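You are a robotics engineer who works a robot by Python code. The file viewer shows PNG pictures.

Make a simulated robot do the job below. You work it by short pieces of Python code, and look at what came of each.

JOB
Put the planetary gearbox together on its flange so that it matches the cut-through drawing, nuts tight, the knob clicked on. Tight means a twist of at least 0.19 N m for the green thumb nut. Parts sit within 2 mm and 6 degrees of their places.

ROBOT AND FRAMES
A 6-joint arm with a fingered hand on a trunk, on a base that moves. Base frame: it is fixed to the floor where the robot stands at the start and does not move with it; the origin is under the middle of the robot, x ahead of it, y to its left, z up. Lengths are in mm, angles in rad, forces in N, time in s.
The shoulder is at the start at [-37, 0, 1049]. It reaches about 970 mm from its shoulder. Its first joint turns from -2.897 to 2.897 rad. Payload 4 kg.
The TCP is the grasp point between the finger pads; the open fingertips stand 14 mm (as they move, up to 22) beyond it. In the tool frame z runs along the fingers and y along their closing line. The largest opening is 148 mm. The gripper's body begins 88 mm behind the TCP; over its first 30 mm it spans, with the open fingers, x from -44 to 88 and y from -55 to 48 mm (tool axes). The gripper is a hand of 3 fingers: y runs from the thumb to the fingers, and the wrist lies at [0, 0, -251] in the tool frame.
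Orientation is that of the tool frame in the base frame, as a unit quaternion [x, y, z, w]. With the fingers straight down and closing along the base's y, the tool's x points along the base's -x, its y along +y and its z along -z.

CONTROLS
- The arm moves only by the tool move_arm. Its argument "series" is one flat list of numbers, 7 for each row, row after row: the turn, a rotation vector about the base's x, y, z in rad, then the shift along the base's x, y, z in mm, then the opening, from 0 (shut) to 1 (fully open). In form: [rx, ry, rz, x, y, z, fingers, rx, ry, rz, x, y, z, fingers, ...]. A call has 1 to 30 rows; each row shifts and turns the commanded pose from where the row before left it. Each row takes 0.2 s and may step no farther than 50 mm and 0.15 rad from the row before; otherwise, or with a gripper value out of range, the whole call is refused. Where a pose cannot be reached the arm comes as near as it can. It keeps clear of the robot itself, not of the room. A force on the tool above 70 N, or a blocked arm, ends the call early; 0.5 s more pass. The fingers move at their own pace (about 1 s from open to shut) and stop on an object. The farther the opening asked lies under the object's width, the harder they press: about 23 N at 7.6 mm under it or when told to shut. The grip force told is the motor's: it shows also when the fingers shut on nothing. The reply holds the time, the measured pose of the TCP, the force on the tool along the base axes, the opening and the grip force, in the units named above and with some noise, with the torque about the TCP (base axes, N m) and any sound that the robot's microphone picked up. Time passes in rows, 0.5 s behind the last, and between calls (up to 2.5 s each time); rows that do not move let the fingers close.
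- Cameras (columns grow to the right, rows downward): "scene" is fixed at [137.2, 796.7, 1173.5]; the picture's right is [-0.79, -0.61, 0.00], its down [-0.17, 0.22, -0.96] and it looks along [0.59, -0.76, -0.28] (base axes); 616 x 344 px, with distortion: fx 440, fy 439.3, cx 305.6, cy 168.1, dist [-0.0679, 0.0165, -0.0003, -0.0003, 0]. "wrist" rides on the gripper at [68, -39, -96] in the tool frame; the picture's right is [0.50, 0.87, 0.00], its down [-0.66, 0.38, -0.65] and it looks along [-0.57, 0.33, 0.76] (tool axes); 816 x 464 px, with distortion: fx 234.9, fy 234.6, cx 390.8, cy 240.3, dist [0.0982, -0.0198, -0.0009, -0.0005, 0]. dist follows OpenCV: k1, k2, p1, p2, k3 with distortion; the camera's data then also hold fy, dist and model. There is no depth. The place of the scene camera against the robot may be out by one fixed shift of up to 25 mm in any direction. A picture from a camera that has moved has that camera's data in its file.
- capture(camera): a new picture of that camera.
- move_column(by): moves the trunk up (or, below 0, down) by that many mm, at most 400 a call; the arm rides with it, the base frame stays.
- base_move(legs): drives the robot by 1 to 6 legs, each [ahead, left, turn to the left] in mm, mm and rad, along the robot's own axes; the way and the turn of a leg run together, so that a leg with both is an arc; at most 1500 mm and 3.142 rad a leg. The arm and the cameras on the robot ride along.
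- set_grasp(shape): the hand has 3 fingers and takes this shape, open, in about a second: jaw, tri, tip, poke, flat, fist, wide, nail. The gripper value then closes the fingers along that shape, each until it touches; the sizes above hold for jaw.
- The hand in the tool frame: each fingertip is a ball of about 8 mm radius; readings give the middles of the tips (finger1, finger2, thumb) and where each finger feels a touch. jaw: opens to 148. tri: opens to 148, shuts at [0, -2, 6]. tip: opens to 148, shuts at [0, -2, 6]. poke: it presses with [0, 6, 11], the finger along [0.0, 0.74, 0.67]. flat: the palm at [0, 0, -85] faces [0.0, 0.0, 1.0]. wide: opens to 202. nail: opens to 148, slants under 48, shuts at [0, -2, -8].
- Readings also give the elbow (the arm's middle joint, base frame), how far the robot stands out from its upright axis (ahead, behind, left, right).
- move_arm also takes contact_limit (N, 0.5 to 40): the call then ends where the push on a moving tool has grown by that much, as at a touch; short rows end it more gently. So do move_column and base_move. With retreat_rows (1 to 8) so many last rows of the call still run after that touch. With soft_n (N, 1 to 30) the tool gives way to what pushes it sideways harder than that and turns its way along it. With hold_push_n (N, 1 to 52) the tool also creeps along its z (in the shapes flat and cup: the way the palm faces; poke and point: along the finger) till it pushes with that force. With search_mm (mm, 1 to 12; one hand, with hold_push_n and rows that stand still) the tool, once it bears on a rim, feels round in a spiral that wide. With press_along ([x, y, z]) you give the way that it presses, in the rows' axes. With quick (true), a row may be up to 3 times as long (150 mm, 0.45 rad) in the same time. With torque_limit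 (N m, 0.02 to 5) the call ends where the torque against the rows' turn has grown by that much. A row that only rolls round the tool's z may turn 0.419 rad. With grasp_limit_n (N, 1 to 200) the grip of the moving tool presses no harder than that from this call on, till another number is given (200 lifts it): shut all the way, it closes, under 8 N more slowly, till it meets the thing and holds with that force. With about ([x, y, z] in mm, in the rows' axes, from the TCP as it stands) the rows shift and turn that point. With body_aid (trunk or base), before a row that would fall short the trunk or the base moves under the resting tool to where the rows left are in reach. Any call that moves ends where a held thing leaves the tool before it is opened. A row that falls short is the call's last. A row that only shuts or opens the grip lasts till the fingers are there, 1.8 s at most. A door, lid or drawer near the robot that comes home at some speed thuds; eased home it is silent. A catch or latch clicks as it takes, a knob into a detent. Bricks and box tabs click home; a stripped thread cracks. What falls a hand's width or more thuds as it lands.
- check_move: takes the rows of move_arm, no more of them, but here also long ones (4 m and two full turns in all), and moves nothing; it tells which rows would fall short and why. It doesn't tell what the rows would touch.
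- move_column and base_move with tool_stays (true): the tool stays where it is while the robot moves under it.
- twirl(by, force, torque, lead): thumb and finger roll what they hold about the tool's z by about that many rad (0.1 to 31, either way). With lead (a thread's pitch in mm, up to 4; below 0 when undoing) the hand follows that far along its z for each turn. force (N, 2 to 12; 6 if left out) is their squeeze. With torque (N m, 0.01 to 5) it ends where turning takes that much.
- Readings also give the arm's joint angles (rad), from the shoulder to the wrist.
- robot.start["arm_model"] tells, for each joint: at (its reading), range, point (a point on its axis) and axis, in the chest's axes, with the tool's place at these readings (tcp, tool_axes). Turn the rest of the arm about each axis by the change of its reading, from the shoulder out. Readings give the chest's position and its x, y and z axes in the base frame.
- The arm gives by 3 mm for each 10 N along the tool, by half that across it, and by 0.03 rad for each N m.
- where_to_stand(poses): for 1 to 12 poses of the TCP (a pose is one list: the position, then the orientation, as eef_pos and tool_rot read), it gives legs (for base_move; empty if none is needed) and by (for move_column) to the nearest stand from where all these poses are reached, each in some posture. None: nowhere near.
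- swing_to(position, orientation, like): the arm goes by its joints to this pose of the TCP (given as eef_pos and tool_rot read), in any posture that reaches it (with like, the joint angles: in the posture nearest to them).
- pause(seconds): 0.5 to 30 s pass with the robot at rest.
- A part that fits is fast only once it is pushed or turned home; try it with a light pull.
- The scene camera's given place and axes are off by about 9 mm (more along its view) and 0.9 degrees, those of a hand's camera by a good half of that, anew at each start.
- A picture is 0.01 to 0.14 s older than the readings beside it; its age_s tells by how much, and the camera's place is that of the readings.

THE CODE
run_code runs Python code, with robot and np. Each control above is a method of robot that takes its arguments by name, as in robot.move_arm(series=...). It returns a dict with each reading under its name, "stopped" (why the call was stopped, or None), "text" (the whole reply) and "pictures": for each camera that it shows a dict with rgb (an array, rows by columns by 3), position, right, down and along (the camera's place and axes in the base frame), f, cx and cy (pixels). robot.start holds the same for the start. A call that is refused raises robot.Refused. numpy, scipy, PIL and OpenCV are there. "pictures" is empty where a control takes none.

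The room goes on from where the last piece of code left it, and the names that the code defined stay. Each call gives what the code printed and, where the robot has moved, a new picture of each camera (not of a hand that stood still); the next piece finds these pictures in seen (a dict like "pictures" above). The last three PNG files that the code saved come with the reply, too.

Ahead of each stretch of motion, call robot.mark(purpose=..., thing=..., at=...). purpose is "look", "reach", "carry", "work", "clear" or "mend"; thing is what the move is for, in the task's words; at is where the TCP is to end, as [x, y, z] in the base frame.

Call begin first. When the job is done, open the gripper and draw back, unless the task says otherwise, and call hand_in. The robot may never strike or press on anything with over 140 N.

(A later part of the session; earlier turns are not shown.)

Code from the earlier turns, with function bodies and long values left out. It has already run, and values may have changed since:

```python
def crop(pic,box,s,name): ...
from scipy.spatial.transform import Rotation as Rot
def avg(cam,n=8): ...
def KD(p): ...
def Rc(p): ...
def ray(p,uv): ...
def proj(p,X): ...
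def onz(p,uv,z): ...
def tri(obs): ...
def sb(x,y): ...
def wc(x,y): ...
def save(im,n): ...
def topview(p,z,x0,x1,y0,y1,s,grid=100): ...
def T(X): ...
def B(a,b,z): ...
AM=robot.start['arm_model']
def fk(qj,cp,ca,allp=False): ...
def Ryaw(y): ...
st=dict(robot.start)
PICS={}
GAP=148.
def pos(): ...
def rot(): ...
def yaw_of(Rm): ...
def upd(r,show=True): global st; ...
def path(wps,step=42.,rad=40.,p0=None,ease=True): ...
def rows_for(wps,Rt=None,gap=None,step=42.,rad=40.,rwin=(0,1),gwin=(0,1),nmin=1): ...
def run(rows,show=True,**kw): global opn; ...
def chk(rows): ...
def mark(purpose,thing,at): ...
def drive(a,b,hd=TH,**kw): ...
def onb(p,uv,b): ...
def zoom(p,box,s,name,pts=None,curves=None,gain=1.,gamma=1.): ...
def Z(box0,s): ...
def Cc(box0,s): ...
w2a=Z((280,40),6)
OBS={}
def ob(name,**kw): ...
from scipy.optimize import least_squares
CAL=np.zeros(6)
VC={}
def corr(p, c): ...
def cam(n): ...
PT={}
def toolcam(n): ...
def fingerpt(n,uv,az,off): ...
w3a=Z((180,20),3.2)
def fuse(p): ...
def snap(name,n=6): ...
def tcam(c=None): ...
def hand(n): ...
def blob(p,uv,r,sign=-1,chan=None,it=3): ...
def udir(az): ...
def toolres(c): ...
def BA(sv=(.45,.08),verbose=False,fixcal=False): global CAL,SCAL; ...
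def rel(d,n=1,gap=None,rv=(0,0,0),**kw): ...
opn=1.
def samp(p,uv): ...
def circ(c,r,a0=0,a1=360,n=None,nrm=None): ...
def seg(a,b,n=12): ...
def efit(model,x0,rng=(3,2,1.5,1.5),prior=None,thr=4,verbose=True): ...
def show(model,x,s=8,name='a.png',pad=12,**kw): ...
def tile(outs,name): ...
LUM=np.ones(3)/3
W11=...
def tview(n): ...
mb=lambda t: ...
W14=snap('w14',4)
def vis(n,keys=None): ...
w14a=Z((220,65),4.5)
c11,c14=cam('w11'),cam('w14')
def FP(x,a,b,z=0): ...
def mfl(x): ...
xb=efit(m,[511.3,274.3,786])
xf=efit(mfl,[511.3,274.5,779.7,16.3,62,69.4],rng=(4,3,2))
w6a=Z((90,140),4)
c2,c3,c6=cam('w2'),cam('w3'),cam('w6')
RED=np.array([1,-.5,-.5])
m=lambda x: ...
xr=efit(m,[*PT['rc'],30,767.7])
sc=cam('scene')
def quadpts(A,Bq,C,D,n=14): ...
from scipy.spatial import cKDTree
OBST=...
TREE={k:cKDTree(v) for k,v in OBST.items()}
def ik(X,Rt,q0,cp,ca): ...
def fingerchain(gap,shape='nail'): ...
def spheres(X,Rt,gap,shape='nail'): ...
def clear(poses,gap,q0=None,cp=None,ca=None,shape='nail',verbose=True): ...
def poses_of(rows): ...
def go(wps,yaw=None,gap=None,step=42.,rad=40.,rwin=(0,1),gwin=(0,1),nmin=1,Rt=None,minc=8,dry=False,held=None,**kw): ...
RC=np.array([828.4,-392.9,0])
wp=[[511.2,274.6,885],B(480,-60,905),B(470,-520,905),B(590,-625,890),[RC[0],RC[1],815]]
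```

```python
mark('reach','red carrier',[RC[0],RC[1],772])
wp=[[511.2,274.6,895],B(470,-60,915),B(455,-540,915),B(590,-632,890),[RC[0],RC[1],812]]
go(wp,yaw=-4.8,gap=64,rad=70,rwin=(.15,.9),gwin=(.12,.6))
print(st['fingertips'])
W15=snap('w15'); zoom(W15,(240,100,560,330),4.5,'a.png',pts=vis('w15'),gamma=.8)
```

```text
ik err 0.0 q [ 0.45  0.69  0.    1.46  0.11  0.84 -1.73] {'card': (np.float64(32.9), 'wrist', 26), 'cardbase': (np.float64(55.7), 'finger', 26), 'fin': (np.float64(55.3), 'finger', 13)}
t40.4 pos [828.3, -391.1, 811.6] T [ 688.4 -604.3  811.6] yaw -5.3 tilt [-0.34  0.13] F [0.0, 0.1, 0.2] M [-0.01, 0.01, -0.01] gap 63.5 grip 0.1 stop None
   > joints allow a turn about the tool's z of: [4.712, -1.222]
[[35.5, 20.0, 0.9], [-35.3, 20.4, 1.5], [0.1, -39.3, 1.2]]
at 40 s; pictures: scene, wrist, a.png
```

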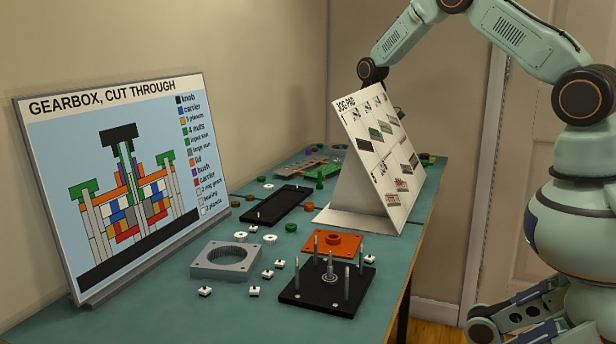

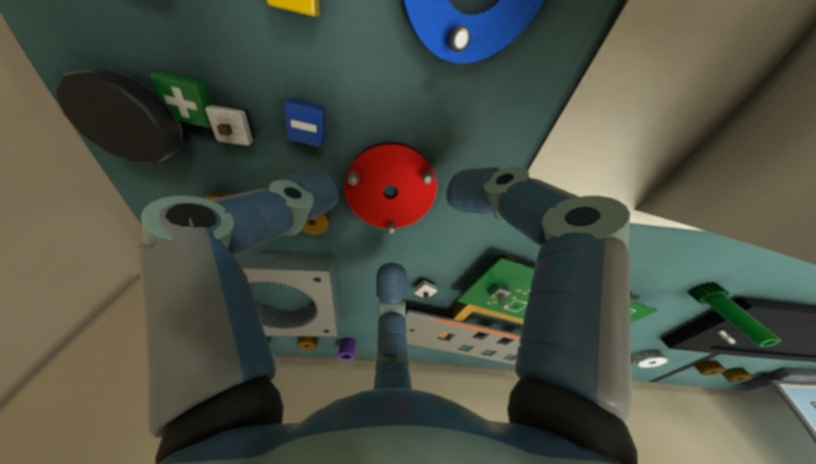

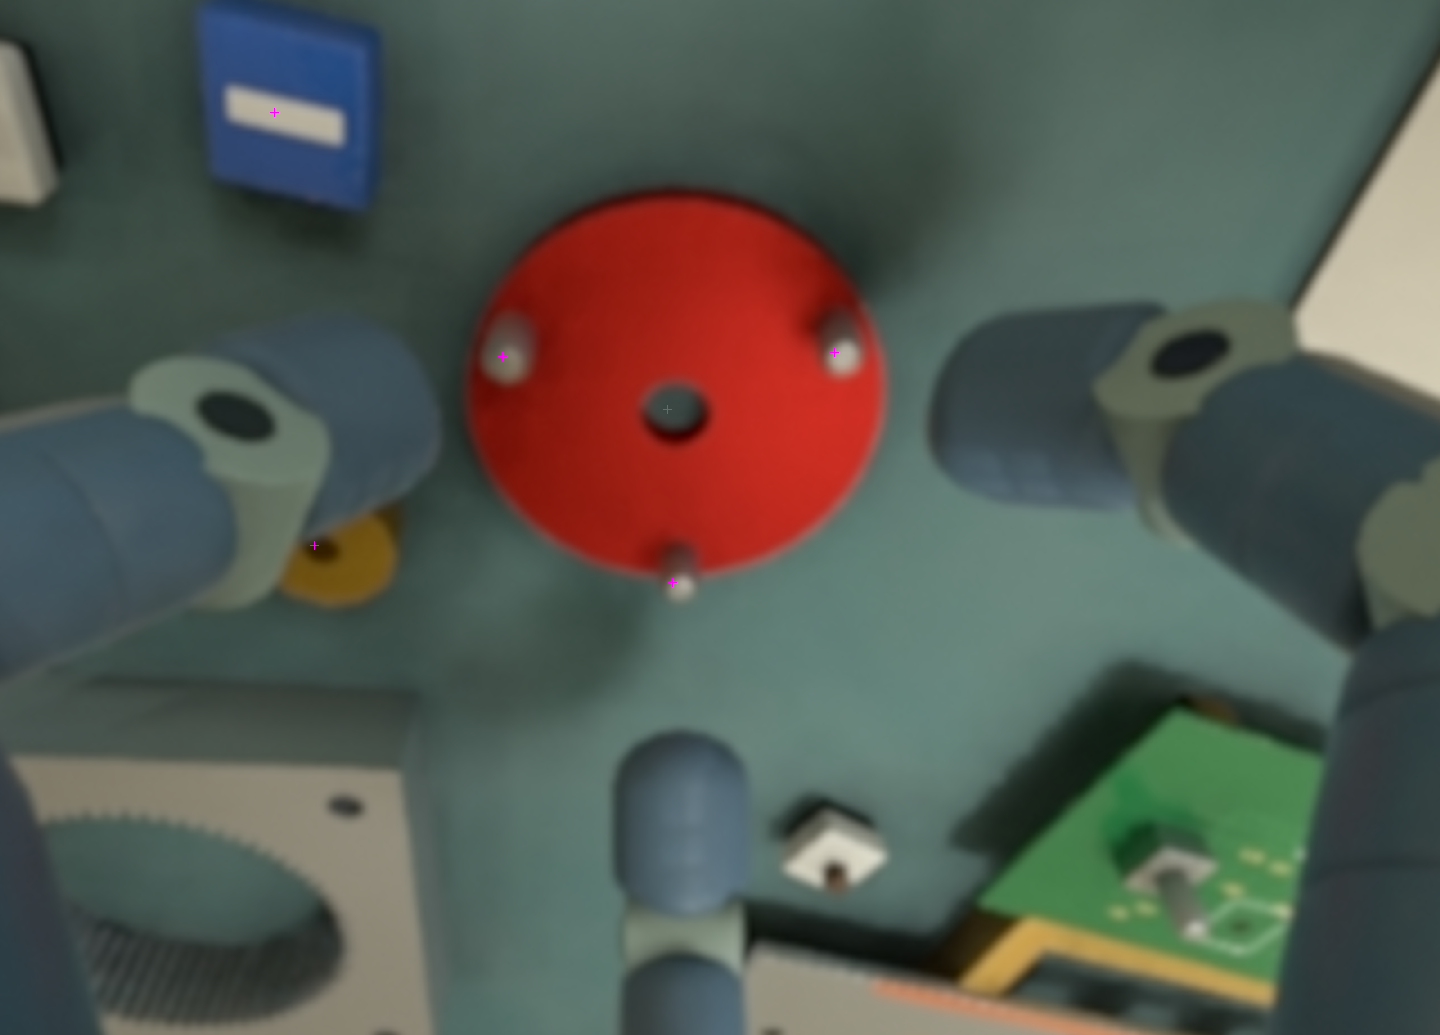

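```python
w15a=Z((240,100),4.5)
ob('rc',w15=w15a(675,412)); ob('rp0',w15=w15a(680,586)); ob('rp1',w15=w15a(843,357)); ob('rp2',w15=w15a(506,362)); ob('bluM',w15=w15a(285,116)); ob('br2',w15=w15a(321,549)); ob('bp0',w15=(457.5,38.5))
tile([zoom(W15,(620,270,816,400),6,None,gamma=.7),zoom(W15,(260,310,380,380),6,None,gamma=.7)],'b.png')
zoom(W15,(45,55,260,180),6,'c.png',gamma=.5)
c15=cam('w15')
m=lambda x:[(c15,circ(x[:3],x[3],-80,130),-RED),(c15,circ(x[:3],x[3],150,260),-RED),(c15,circ(x[:3],x[4]),RED)]
xr=efit(m,[*onz(c15,w15a(675,412),772.5)[0],30.2,5],prior=[5,5,.3,1,1]); show(m,xr,8,'a.png')
h,Rt=hand('w15'); print('hand',h,yaw_of(Rt),'d',xr[:3]-h)
for k in ('rp0','rp1','rp2'):
    for z in (781,782.5):
        X=onz(c15,OBS[k]['w15'],z)[0]-xr[:3]; print(k,z,np.hypot(*X[:2]),(np.degrees(np.arctan2(X[1],X[0]))-30)%120-120)
```

```text
fit [ 828.68 -391.53  772.5    30.29    4.77] n [35, 18, 60] med px 0.09
hand [ 828.57 -390.9   812.48] -5.220473221652773 d [  0.12  -0.64 -39.98]
rp0 781 25.774449534917938 -3.939274888393726
rp0 782.5 24.58498210138905 -3.9100459762224773
rp1 781 25.606372053194082 -5.520567503952577
rp1 782.5 25.759974693805834 -3.786279274058387
rp2 781 25.56222323047929 -3.9135702294265116
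rp2 782.5 25.715640511279872 -5.651752955859152
at 40 s; pictures: b.png, c.png, a.png
```

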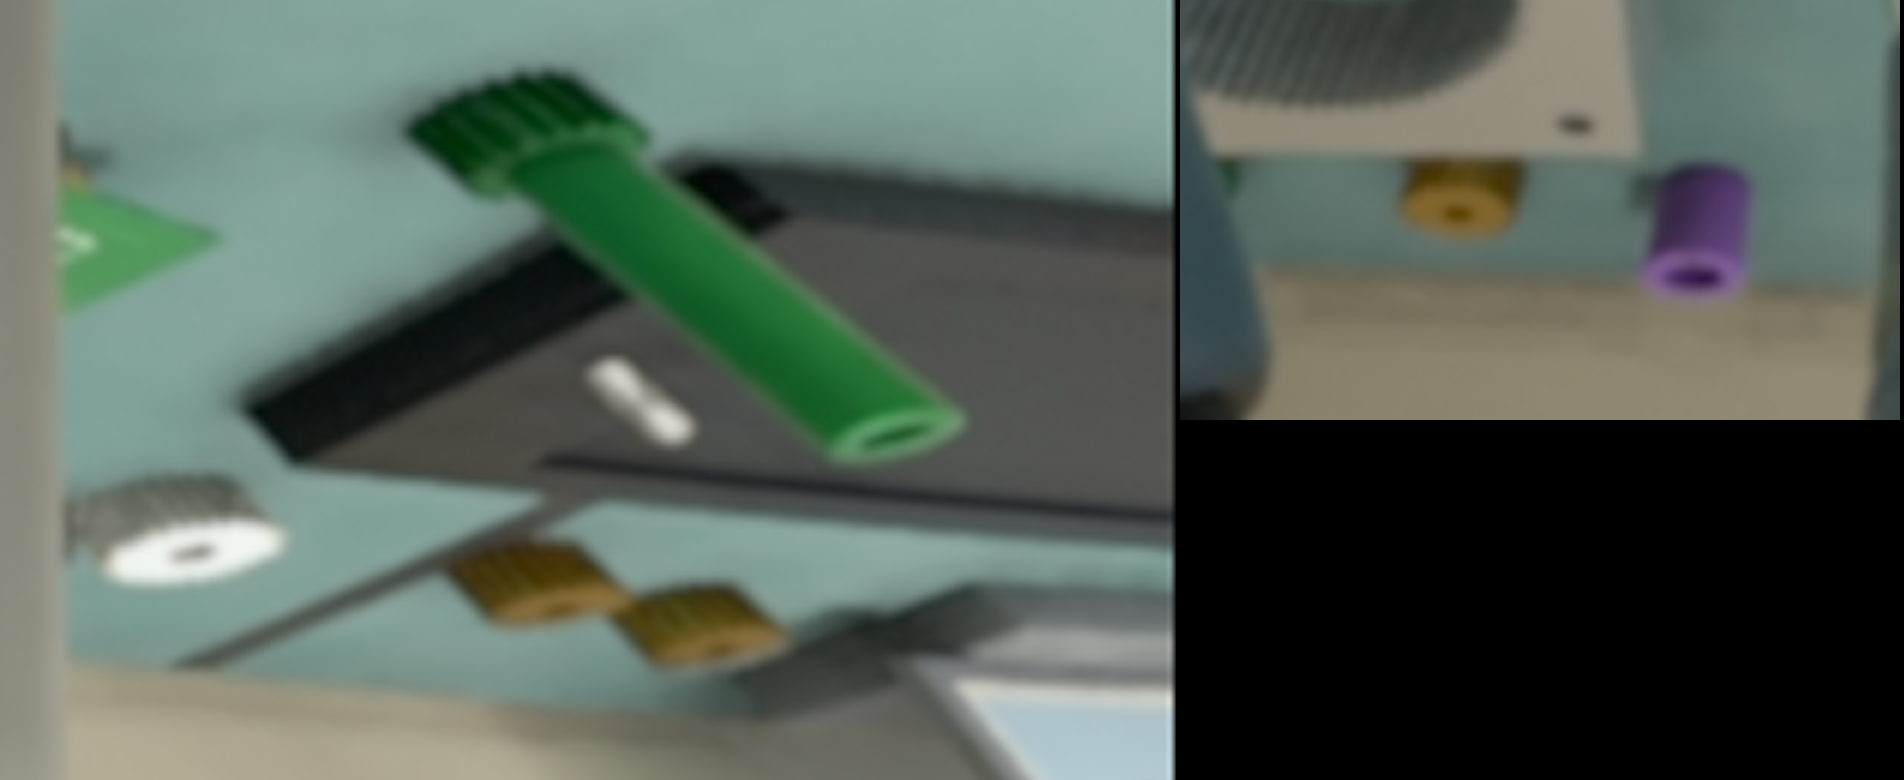

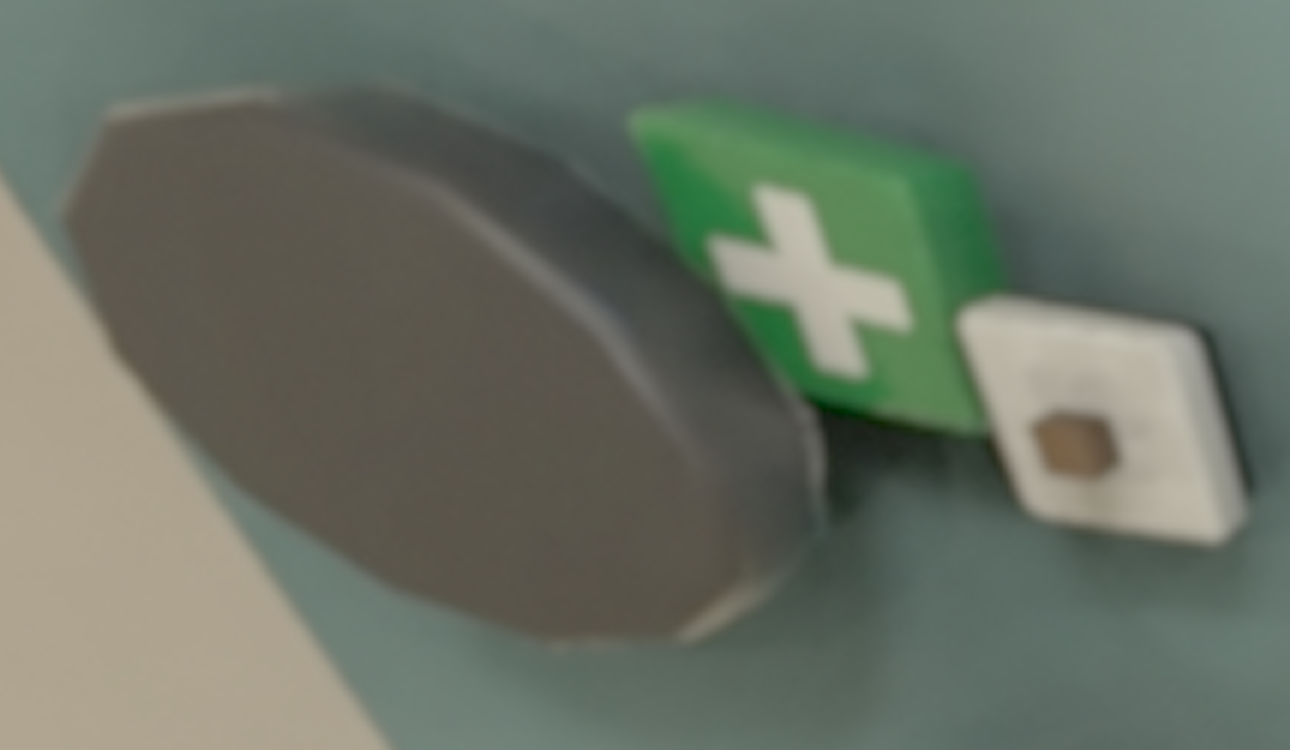

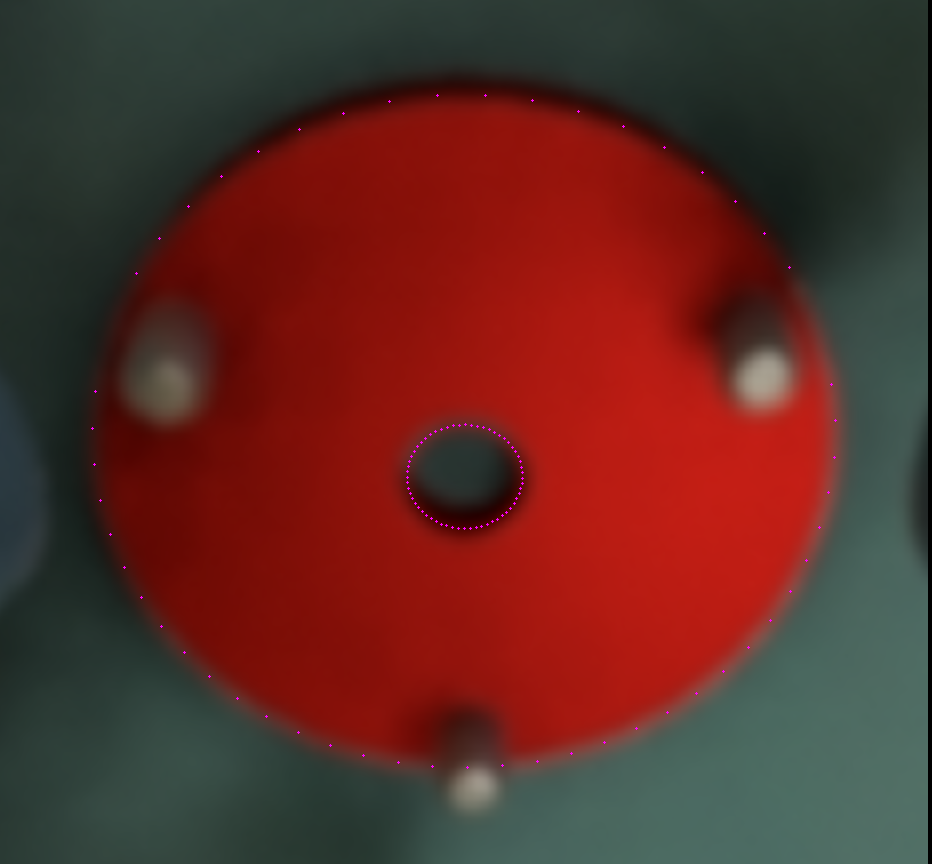

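```python
GC=np.array([-1.0,0,0])
d=xr[:3]-(h+Rt@GC); rv=Rot.from_matrix(Ryaw(-4.4)@Rt.T).as_rotvec(); print(d,np.degrees(rv))
rows=[[*(rv*.6),d[0]*.6,d[1]*.6,-10,60/GAP],[*(rv*.4),d[0]*.4,d[1]*.4,-10,60/GAP]]+[[0,0,0,0,0,-z_,60/GAP] for z_ in (5,4,2.5,1.5,1)]
run(rows,contact_limit=2.5)
print(st['fingertips'])
W16=snap('w16'); zoom(W16,(290,140,500,310),6,'a.png',gamma=.8)
```

```text
[ -0.88  -0.54 -39.97] [-0.1  -0.25  0.82]
t42.4 pos [827.0, -392.2, 778.0] T [ 686.9 -605.   778. ] yaw -4.1 tilt [ 0.11 -0.23] F [0.3, 0.0, -0.4] M [0.0, 0.0, 0.01] gap 60.0 grip 0.1 stop None
   > joints allow a turn about the tool's z of: [4.712, -1.222]
[[32.8, 18.8, -1.2], [-32.1, 18.7, -1.3], [-0.6, -38.1, -0.9]]
at 42 s; pictures: scene, wrist, a.png
```

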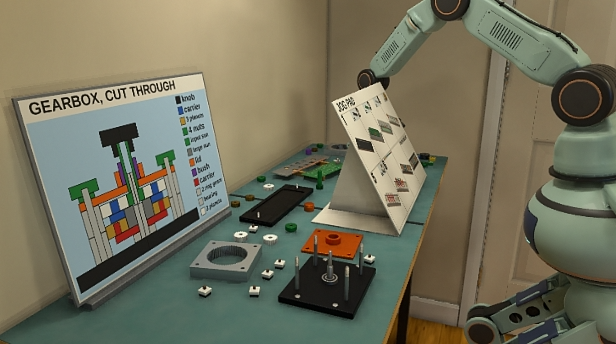

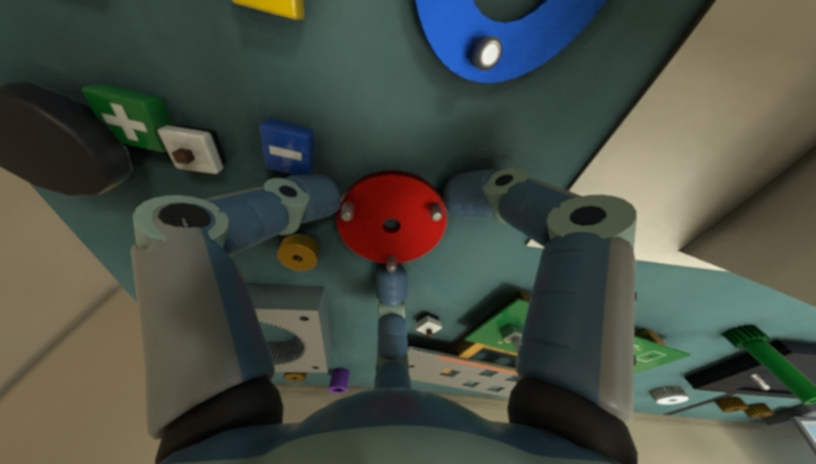

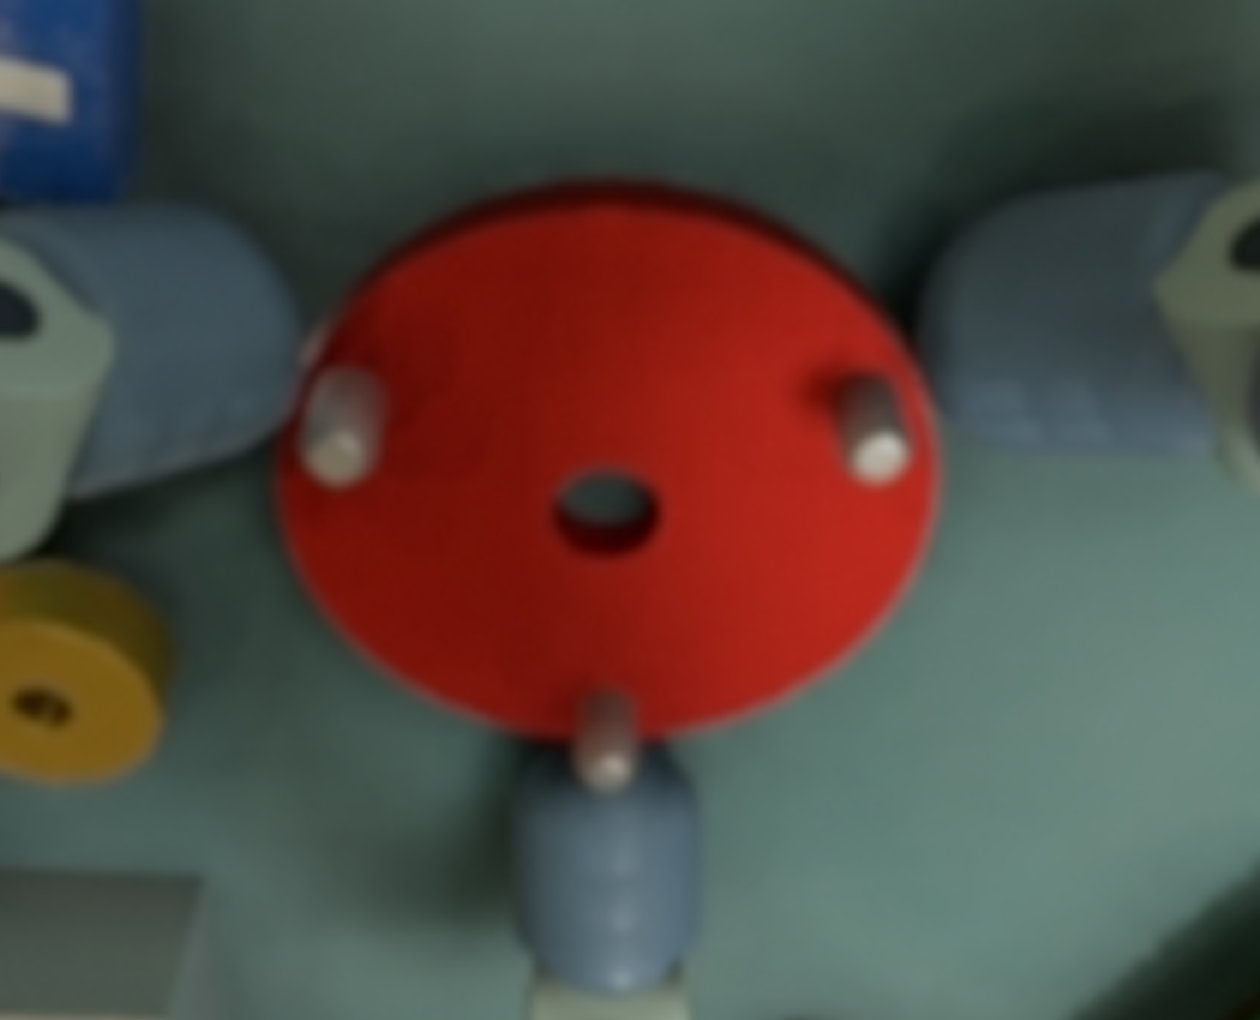

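```python
def fitred(n,x0):
    t=tview(n)
    m=lambda x:[(t,circ(x[:3],30.25,-75,15,nrm=x[3:5]),RED),(t,circ(x[:3],30.25,50,130,nrm=x[3:5]),RED),(t,circ(x[:3],30.25,170,250,nrm=x[3:5]),RED),(t,circ(x[:3],4.8,nrm=x[3:5]),-RED)]
    x=efit(m,x0,rng=(3,2,1.5)); return x,show(m,x,7,None,gamma=.8)
xa,i1=fitred('w16',[-1,0,6,0,0])
run([[0,0,0,0,0,-1,0],[0,0,0,0,0,0,0]],grasp_limit_n=3)
print(st['fingertips']); snap('w17',3); xb_,i2=fitred('w17',xa)
tile([i1,i2],'a.png');
```

```text
fit [-1.74  0.6   5.66  0.    0.01] n [15, 13, 13, 60] med px 0.10
t43.3 pos [827.1, -392.0, 777.5] T [ 687.  -604.8  777.5] yaw -4.1 tilt [ 0.22 -0.24] F [0.2, 0.3, 0.8] M [-0.04, 0.02, -0.05] gap 55.0 grip 3.1 stop None
   > touch: [[25.0, 14.4, -1.7], [-24.7, 14.3, -2.2], [-0.3, -29.9, 0.7]]
   > joints allow a turn about the tool's z of: [4.712, -1.222]
[[30.3, 16.7, -3.4], [-30.4, 17.5, -4.0], [0.8, -35.0, -2.5]]
fit [-1.67  0.44  5.    0.    0.  ] n [15, 13, 13, 60] med px 0.11
at 43 s; pictures: scene, wrist, a.png
```

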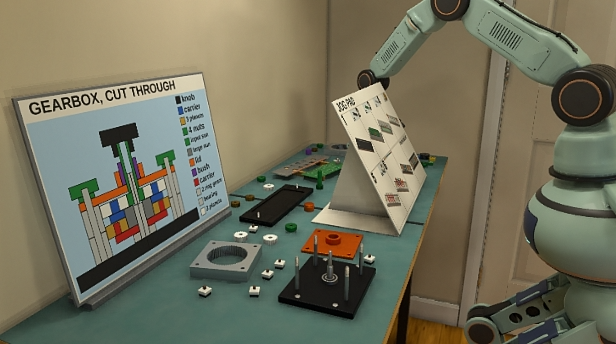

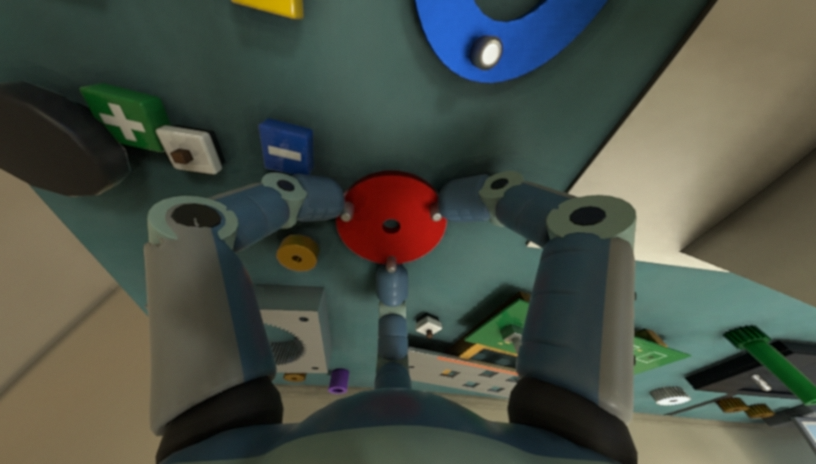

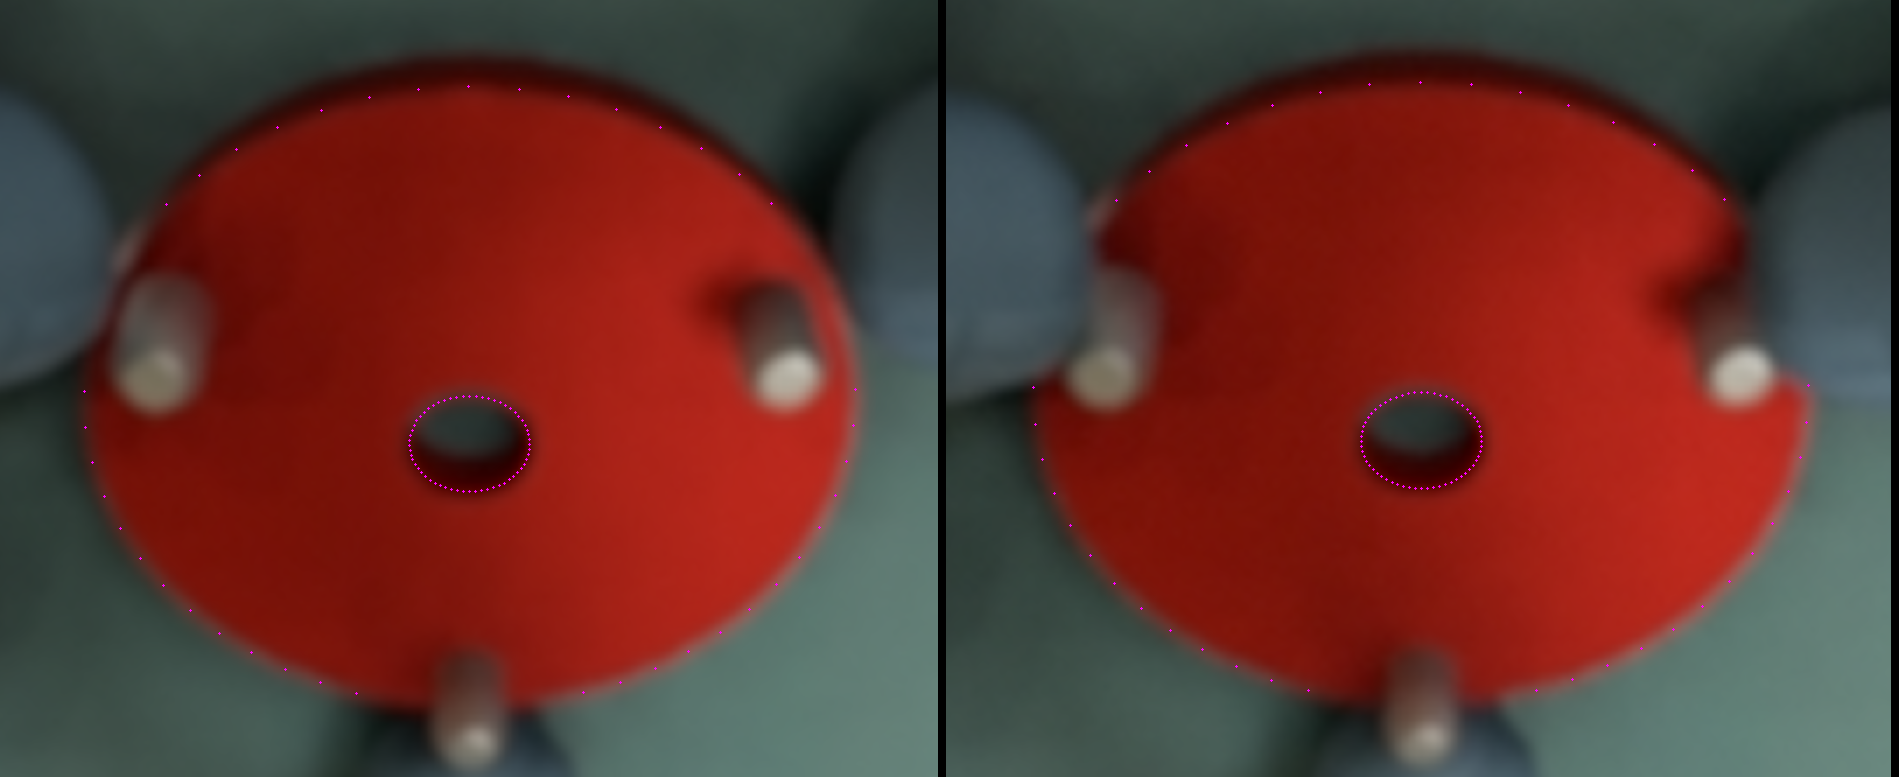

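```python
mark('carry','red carrier',[511.3,274.5,800])
run([[0,0,0,0,0,z_,0] for z_ in (4,8,10,12)])
print(st['fingertips']); snap('w18',3); xc,i2=fitred('w18',xb_); save(i2,'a.png')
```

```text
t44.5 pos [826.6, -392.1, 809.1] T [ 686.5 -604.8  809.1] yaw -4.1 tilt [ 0.11 -0.23] F [-0.6, 0.1, -1.1] M [0.02, -0.01, 0.0] gap 55.8 grip 3.4 stop None
   > touch: [[25.0, 14.1, -2.0], [-25.8, 13.8, -1.9], [-0.6, -30.4, 0.4]]
   > joints allow a turn about the tool's z of: [4.712, -1.222]
[[30.3, 16.7, -3.4], [-30.4, 17.5, -4.0], [0.8, -35.0, -2.5]]
fit [-1.85  0.42  6.   -0.    0.03] n [15, 13, 13, 56] med px 0.20
at 44 s; pictures: scene, wrist, a.png
```

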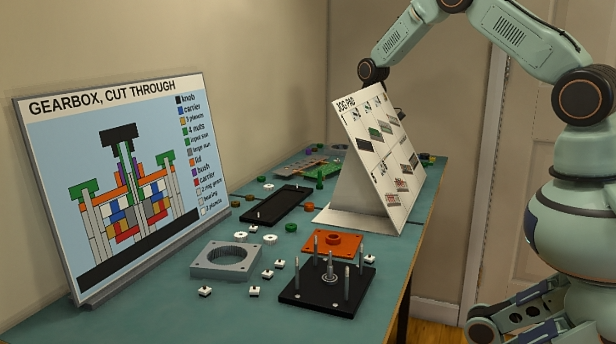

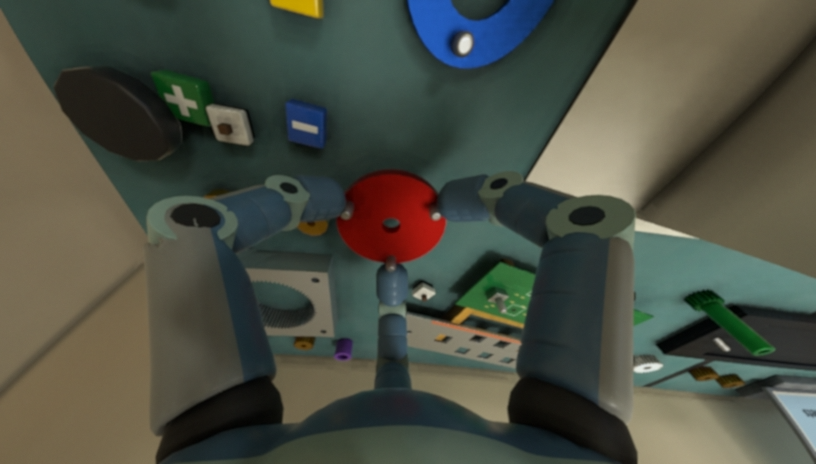

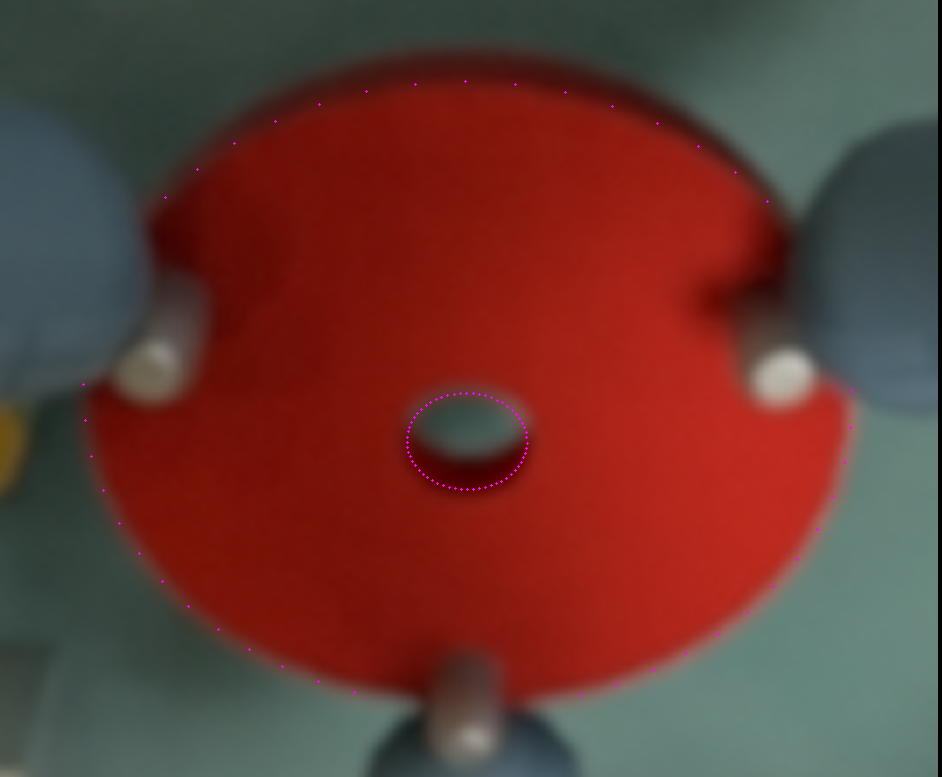

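```python
go([B(660,-615,850),B(560,-622,875),B(500,-590,885)],rad=60,step=48,held=56,yaw=-8)
print(st['fingertips']); snap('w19',3); xd,i2=fitred('w19',xc); save(i2,'a.png')
```

```text
ik err 0.0 q [ 0.64  0.23  0.    2.1   0.17  0.68 -1.92] {'card': (np.float64(32.0), 'finger', 2)}
t46.2 pos [641.9, -428.7, 885.7] T [ 498.9 -589.   885.7] yaw -7.7 tilt [0.12 0.11] F [0.5, -1.1, -1.0] M [-0.01, -0.02, 0.02] gap 55.7 grip 3.0 stop None
   > touch: [[26.0, 13.9, -2.7], [-25.6, 13.8, -1.9], [-0.5, -29.7, -0.6]]
   > joints allow a turn about the tool's z of: [4.887, -1.047]
[[30.3, 16.7, -3.4], [-30.4, 17.5, -4.0], [0.8, -35.0, -2.5]]
fit [-1.93  0.32  6.45 -0.01  0.05] n [4, 13, 13, 60] med px 0.11
at 46 s; pictures: scene, wrist, a.png
```

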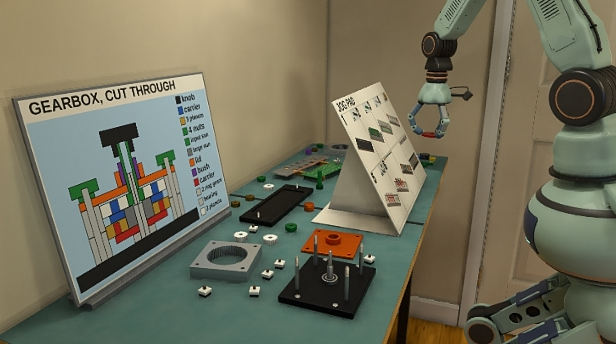

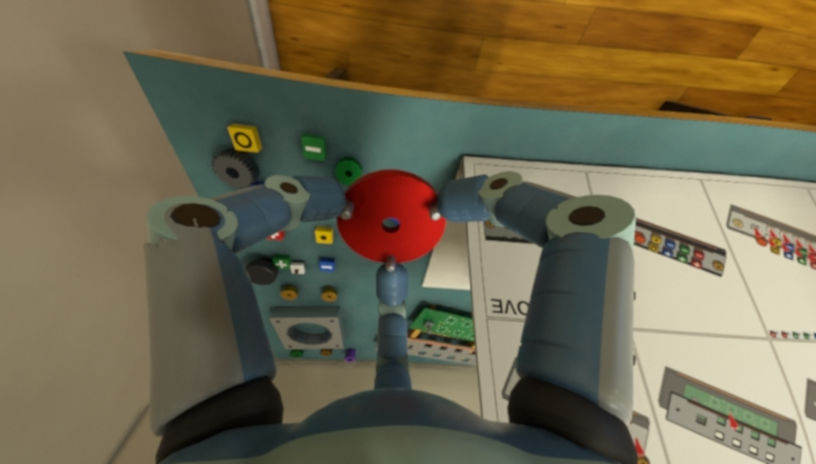

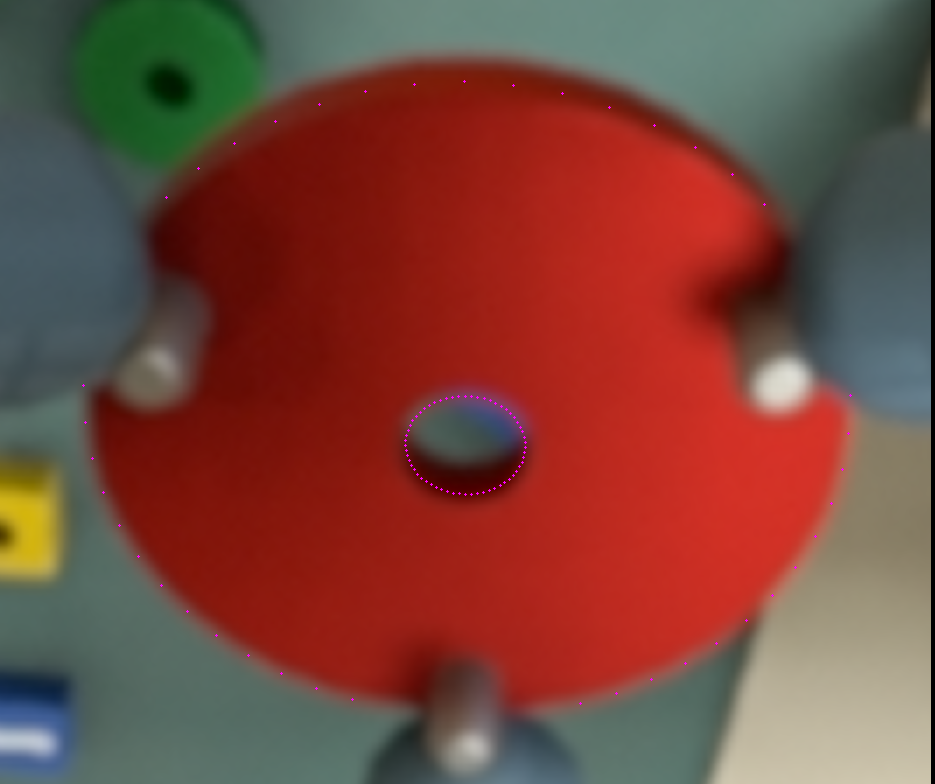

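```python
SH=np.array([511.3,274.6,0])
tg=SH+[0,0,862]-Ryaw(-14)@np.array([-1.9,.3,0])
go([B(476,-500,905),B(476,-90,905),B(552,70,880),tg],rad=70,step=70,held=56,yaw=-14,quick=True)
print(st['fingertips']); snap('w20',4); xe,i2=fitred('w20',xd); save(i2,'a.png')
zoom(PICS['w20'],(260,50,530,290),5,'b.png',pts=vis('w20'),gamma=.7)
```

```text
ik err 0.0 q [-0.89  0.75  0.    1.26 -0.16  1.02 -0.09] {'card': (np.float64(28.9), 'finger', 1), 'fin': (np.float64(39.0), 'finger', 4)}
t49.3 pos [509.6, 272.3, 863.3] T [564.9 121.3 863.3] yaw -14.3 tilt [-0.03 -0.23] F [-0.5, -0.1, 0.5] M [-0.02, 0.0, 0.0] gap 55.7 grip 2.4 stop None
   > touch: [[24.3, 14.7, -2.9], [-26.6, 13.8, -1.7], [-1.4, -29.6, -1.1]]
   > joints allow a turn about the tool's z of: [2.967, -2.793]
[[30.3, 16.7, -3.4], [-30.4, 17.5, -4.0], [0.8, -35.0, -2.5]]
fit [-2.54  0.59  6.36  0.01  0.02] n [15, 13, 13, 60] med px 0.19
at 49 s; pictures: scene, wrist, a.png, b.png
```

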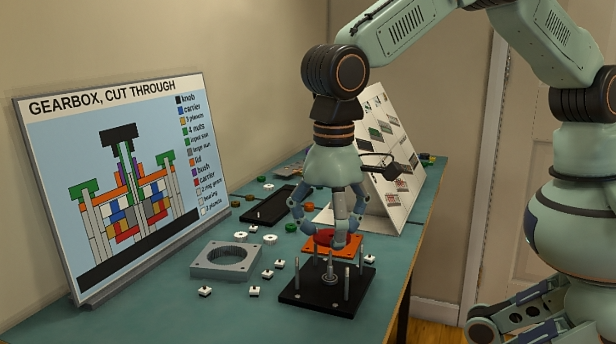

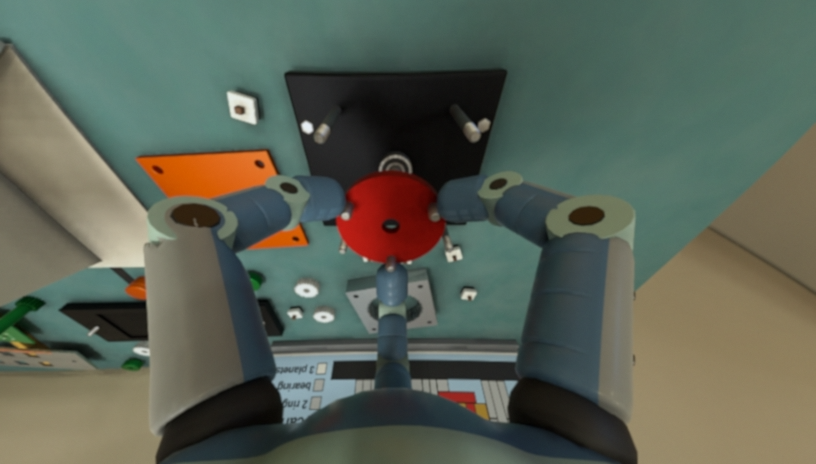

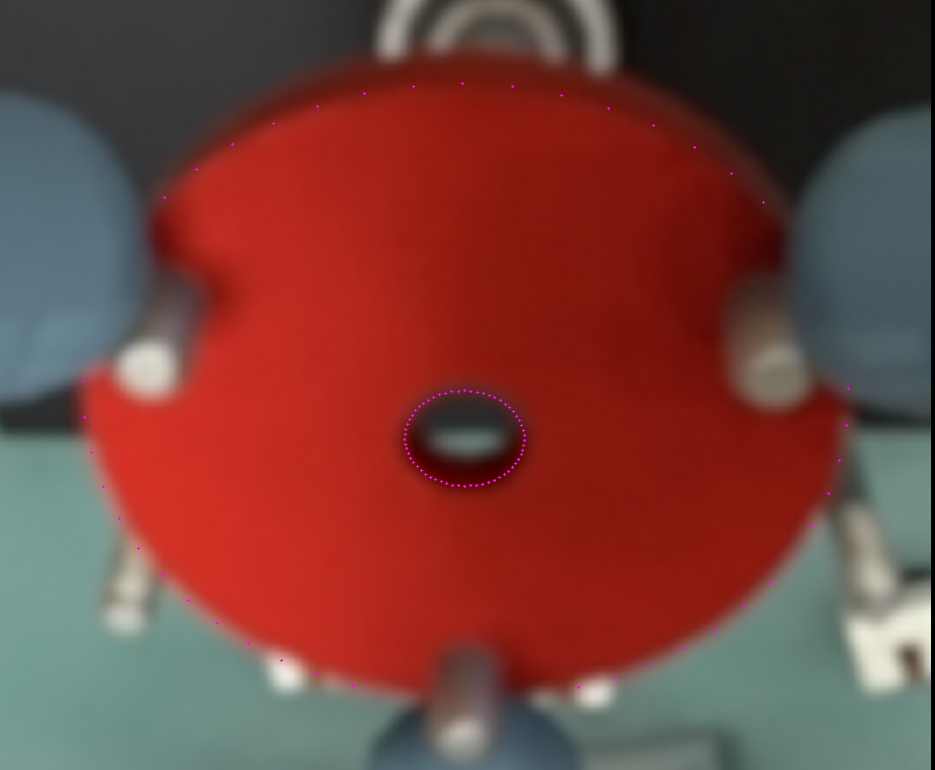

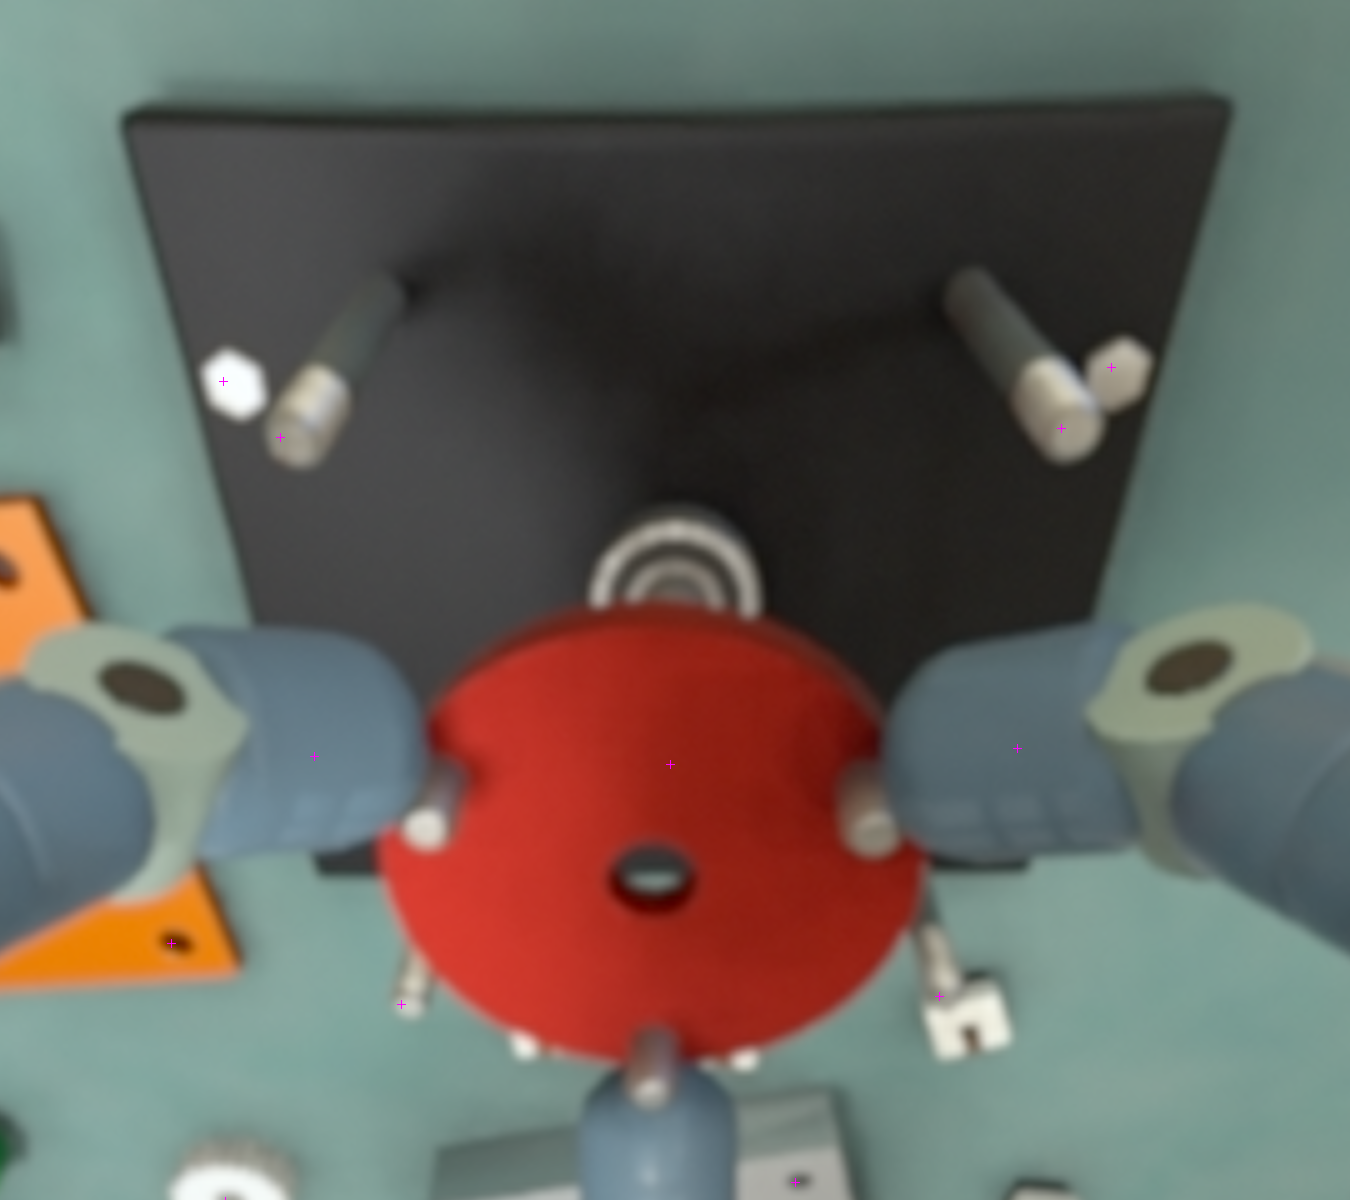

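```python
FL=np.array([510.72,274.28,778.57,16.2]); BOLT={k:PT[k].copy() for k in('scr1','scr2','scr3','scr4')}
def flmodel(p,FL=FL,BOLT=BOLT,H=60.14,G=69.34,rb=4.2):
    o=[(p,seg(FP(FL,-52,-G),FP(FL,54,-G),40),LUM),(p,seg(FP(FL,54,G),FP(FL,-52,G),40),LUM),(p,seg(FP(FL,H,-62),FP(FL,H,62),40),LUM)]
    return o+[(p,circ(BOLT[k],rb,n=18),-LUM) for k in BOLT]
c11,c14=cam('w11'),cam('w14')
def mm(x):
    F_=np.array([x[0],x[1],778.57,x[2]]); Bo={k:FP(F_,sa*x[5]+x[8],sb_*x[6],x[7]) for k,sa,sb_ in(('scr1',1,-1),('scr2',-1,-1),('scr3',1,1),('scr4',-1,1))}
    return flmodel(c11,F_,Bo,x[3],x[4],x[9])+flmodel(c14,F_,Bo,x[3],x[4],x[9])
xm=efit(mm,[510.72,274.28,16.2,60.14,69.34,30,62,3.4,.6,4.2],rng=(2,1.5,1.5),thr=12,prior=[.05,2,1,2,2,2,2,2,2,1])
FL=np.array([xm[0],xm[1],778.57,xm[2]]); BOLT={k:FP(FL,sa*xm[5]+xm[8],sb_*xm[6],xm[7]) for k,sa,sb_ in(('scr1',1,-1),('scr2',-1,-1),('scr3',1,1),('scr4',-1,1))}
print('bolt centre',np.mean(list(BOLT.values()),0),'studs',np.mean([PT[k] for k in('stFL','stFR','stBL','stBR')],0))
def reloc(n,extra=None,img=None,s=3):
    m=lambda x:flmodel(corr(PICS[n],CAL+x),FL,BOLT,xm[3],xm[4],xm[9])+(extra(corr(PICS[n],CAL+x)) if extra else [])
    samp(PICS[n],np.zeros((1,2)))
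    x=efit(m,np.zeros(6),rng=(3.5,2,1.5),thr=12,prior=[.6]*3+[.06]*3); VC[n]=x
    if img: show(m,x,s,img,gamma=.7)
    h,Rt=hand(n); print('hand',h,'reading',PICS[n]['tcp'],'yaw %.2f'%yaw_of(Rt),'tilt',np.degrees(Rt[:2,2]))
    return h,Rt
bex=lambda p:[(p,circ([511.39,274.72,787.07],13,110,280),-LUM),(p,circ([511.39,274.72,787.07],10.6,110,280),LUM)]
h,Rt=reloc('w20',None,'a.png'); h,Rt=reloc('w20',bex,'a.png')
SH=np.array([511.35,274.65,0])
print('bore',h+Rt@xe[:3],'delta',SH-(h+Rt@xe[:3]))
```

```text
fit [510.72 274.3   16.18  60.09  69.35  29.99  61.93   3.36   0.82   4.05] n [29, 32, 3, 0, 18, 0, 16, 23, 22, 28, 18, 18, 18, 16] med px 0.10
bolt centre [511.5  274.53 781.93] studs [511.13 274.49 835.86]
fit [-1.19 -0.26 -0.54 -0.01  0.01 -0.06] n [24, 23, 8, 0, 18, 0, 14] med px 0.10
hand [509.39 271.13 864.19] reading [509.6 272.3 863.3] yaw -14.12 tilt [-0.06 -0.21]
fit [-1.18 -0.25 -0.53 -0.01  0.01 -0.06] n [24, 23, 8, 0, 18, 0, 14, 28, 28] med px 0.20
hand [509.41 271.14 864.19] reading [509.6 272.3 863.3] yaw -14.13 tilt [-0.06 -0.21]
bore [512.01 271.07 857.83] delta [  -0.66    3.58 -857.83]
at 49 s; pictures: a.png
```

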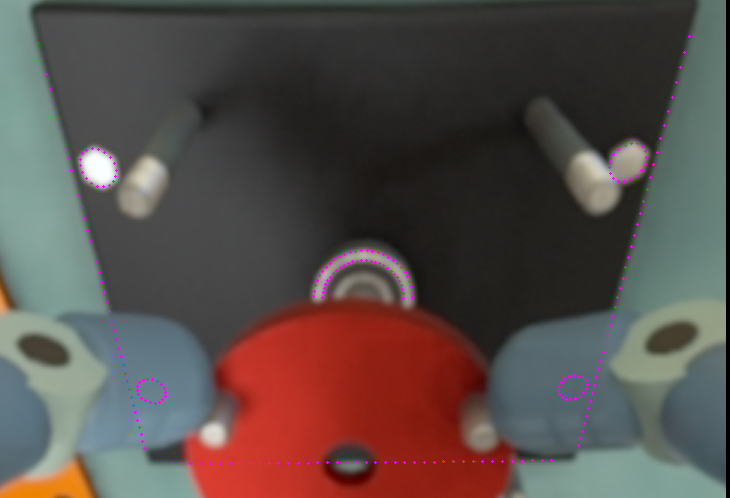

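```python
d=np.array([-.5,3.2])
run([[0,0,0,d[0]*.8,d[1]*.8,-5,0],[0,0,0,d[0]*.2,d[1]*.2,-7,0]]+[[0,0,0,0,0,-5,0]]*5+[[0,0,0,0,0,-3,0]],contact_limit=2.)
snap('w21',4); xe,i2=fitred('w21',xe)
h,Rt=reloc('w21',None,'b.png')
print('bore',h+Rt@xe[:3],'delta',SH-(h+Rt@xe[:3]))
zoom(PICS['w21'],(325,160,460,280),9,'a.png',gamma=.7)
```

```text
t51.5 pos [510.3, 276.2, 822.5] T [566.7 124.8 822.5] yaw -14.3 tilt [-0.11  0.01] F [-1.3, 0.4, -0.5] M [-0.03, -0.01, -0.02] gap 55.7 grip 3.1 stop None
   > touch: [[23.8, 14.0, -3.0], [-25.5, 13.9, -2.6], [-1.5, -29.8, -1.1]]
   > joints allow a turn about the tool's z of: [2.967, -2.793]
fit [-1.81  0.17  5.21  0.02  0.01] n [15, 12, 13, 49] med px 0.28
fit [-1.47  0.25 -0.16 -0.02 -0.01 -0.1 ] n [25, 24, 17, 18, 18, 18, 15] med px 0.19
hand [511.29 275.45 823.4 ] reading [510.3 276.2 822.5] yaw -14.16 tilt [-0.08 -0.02]
bore [513.08 275.18 818.19] delta [  -1.73   -0.53 -818.19]
at 51 s; pictures: scene, wrist, b.png, a.png
```

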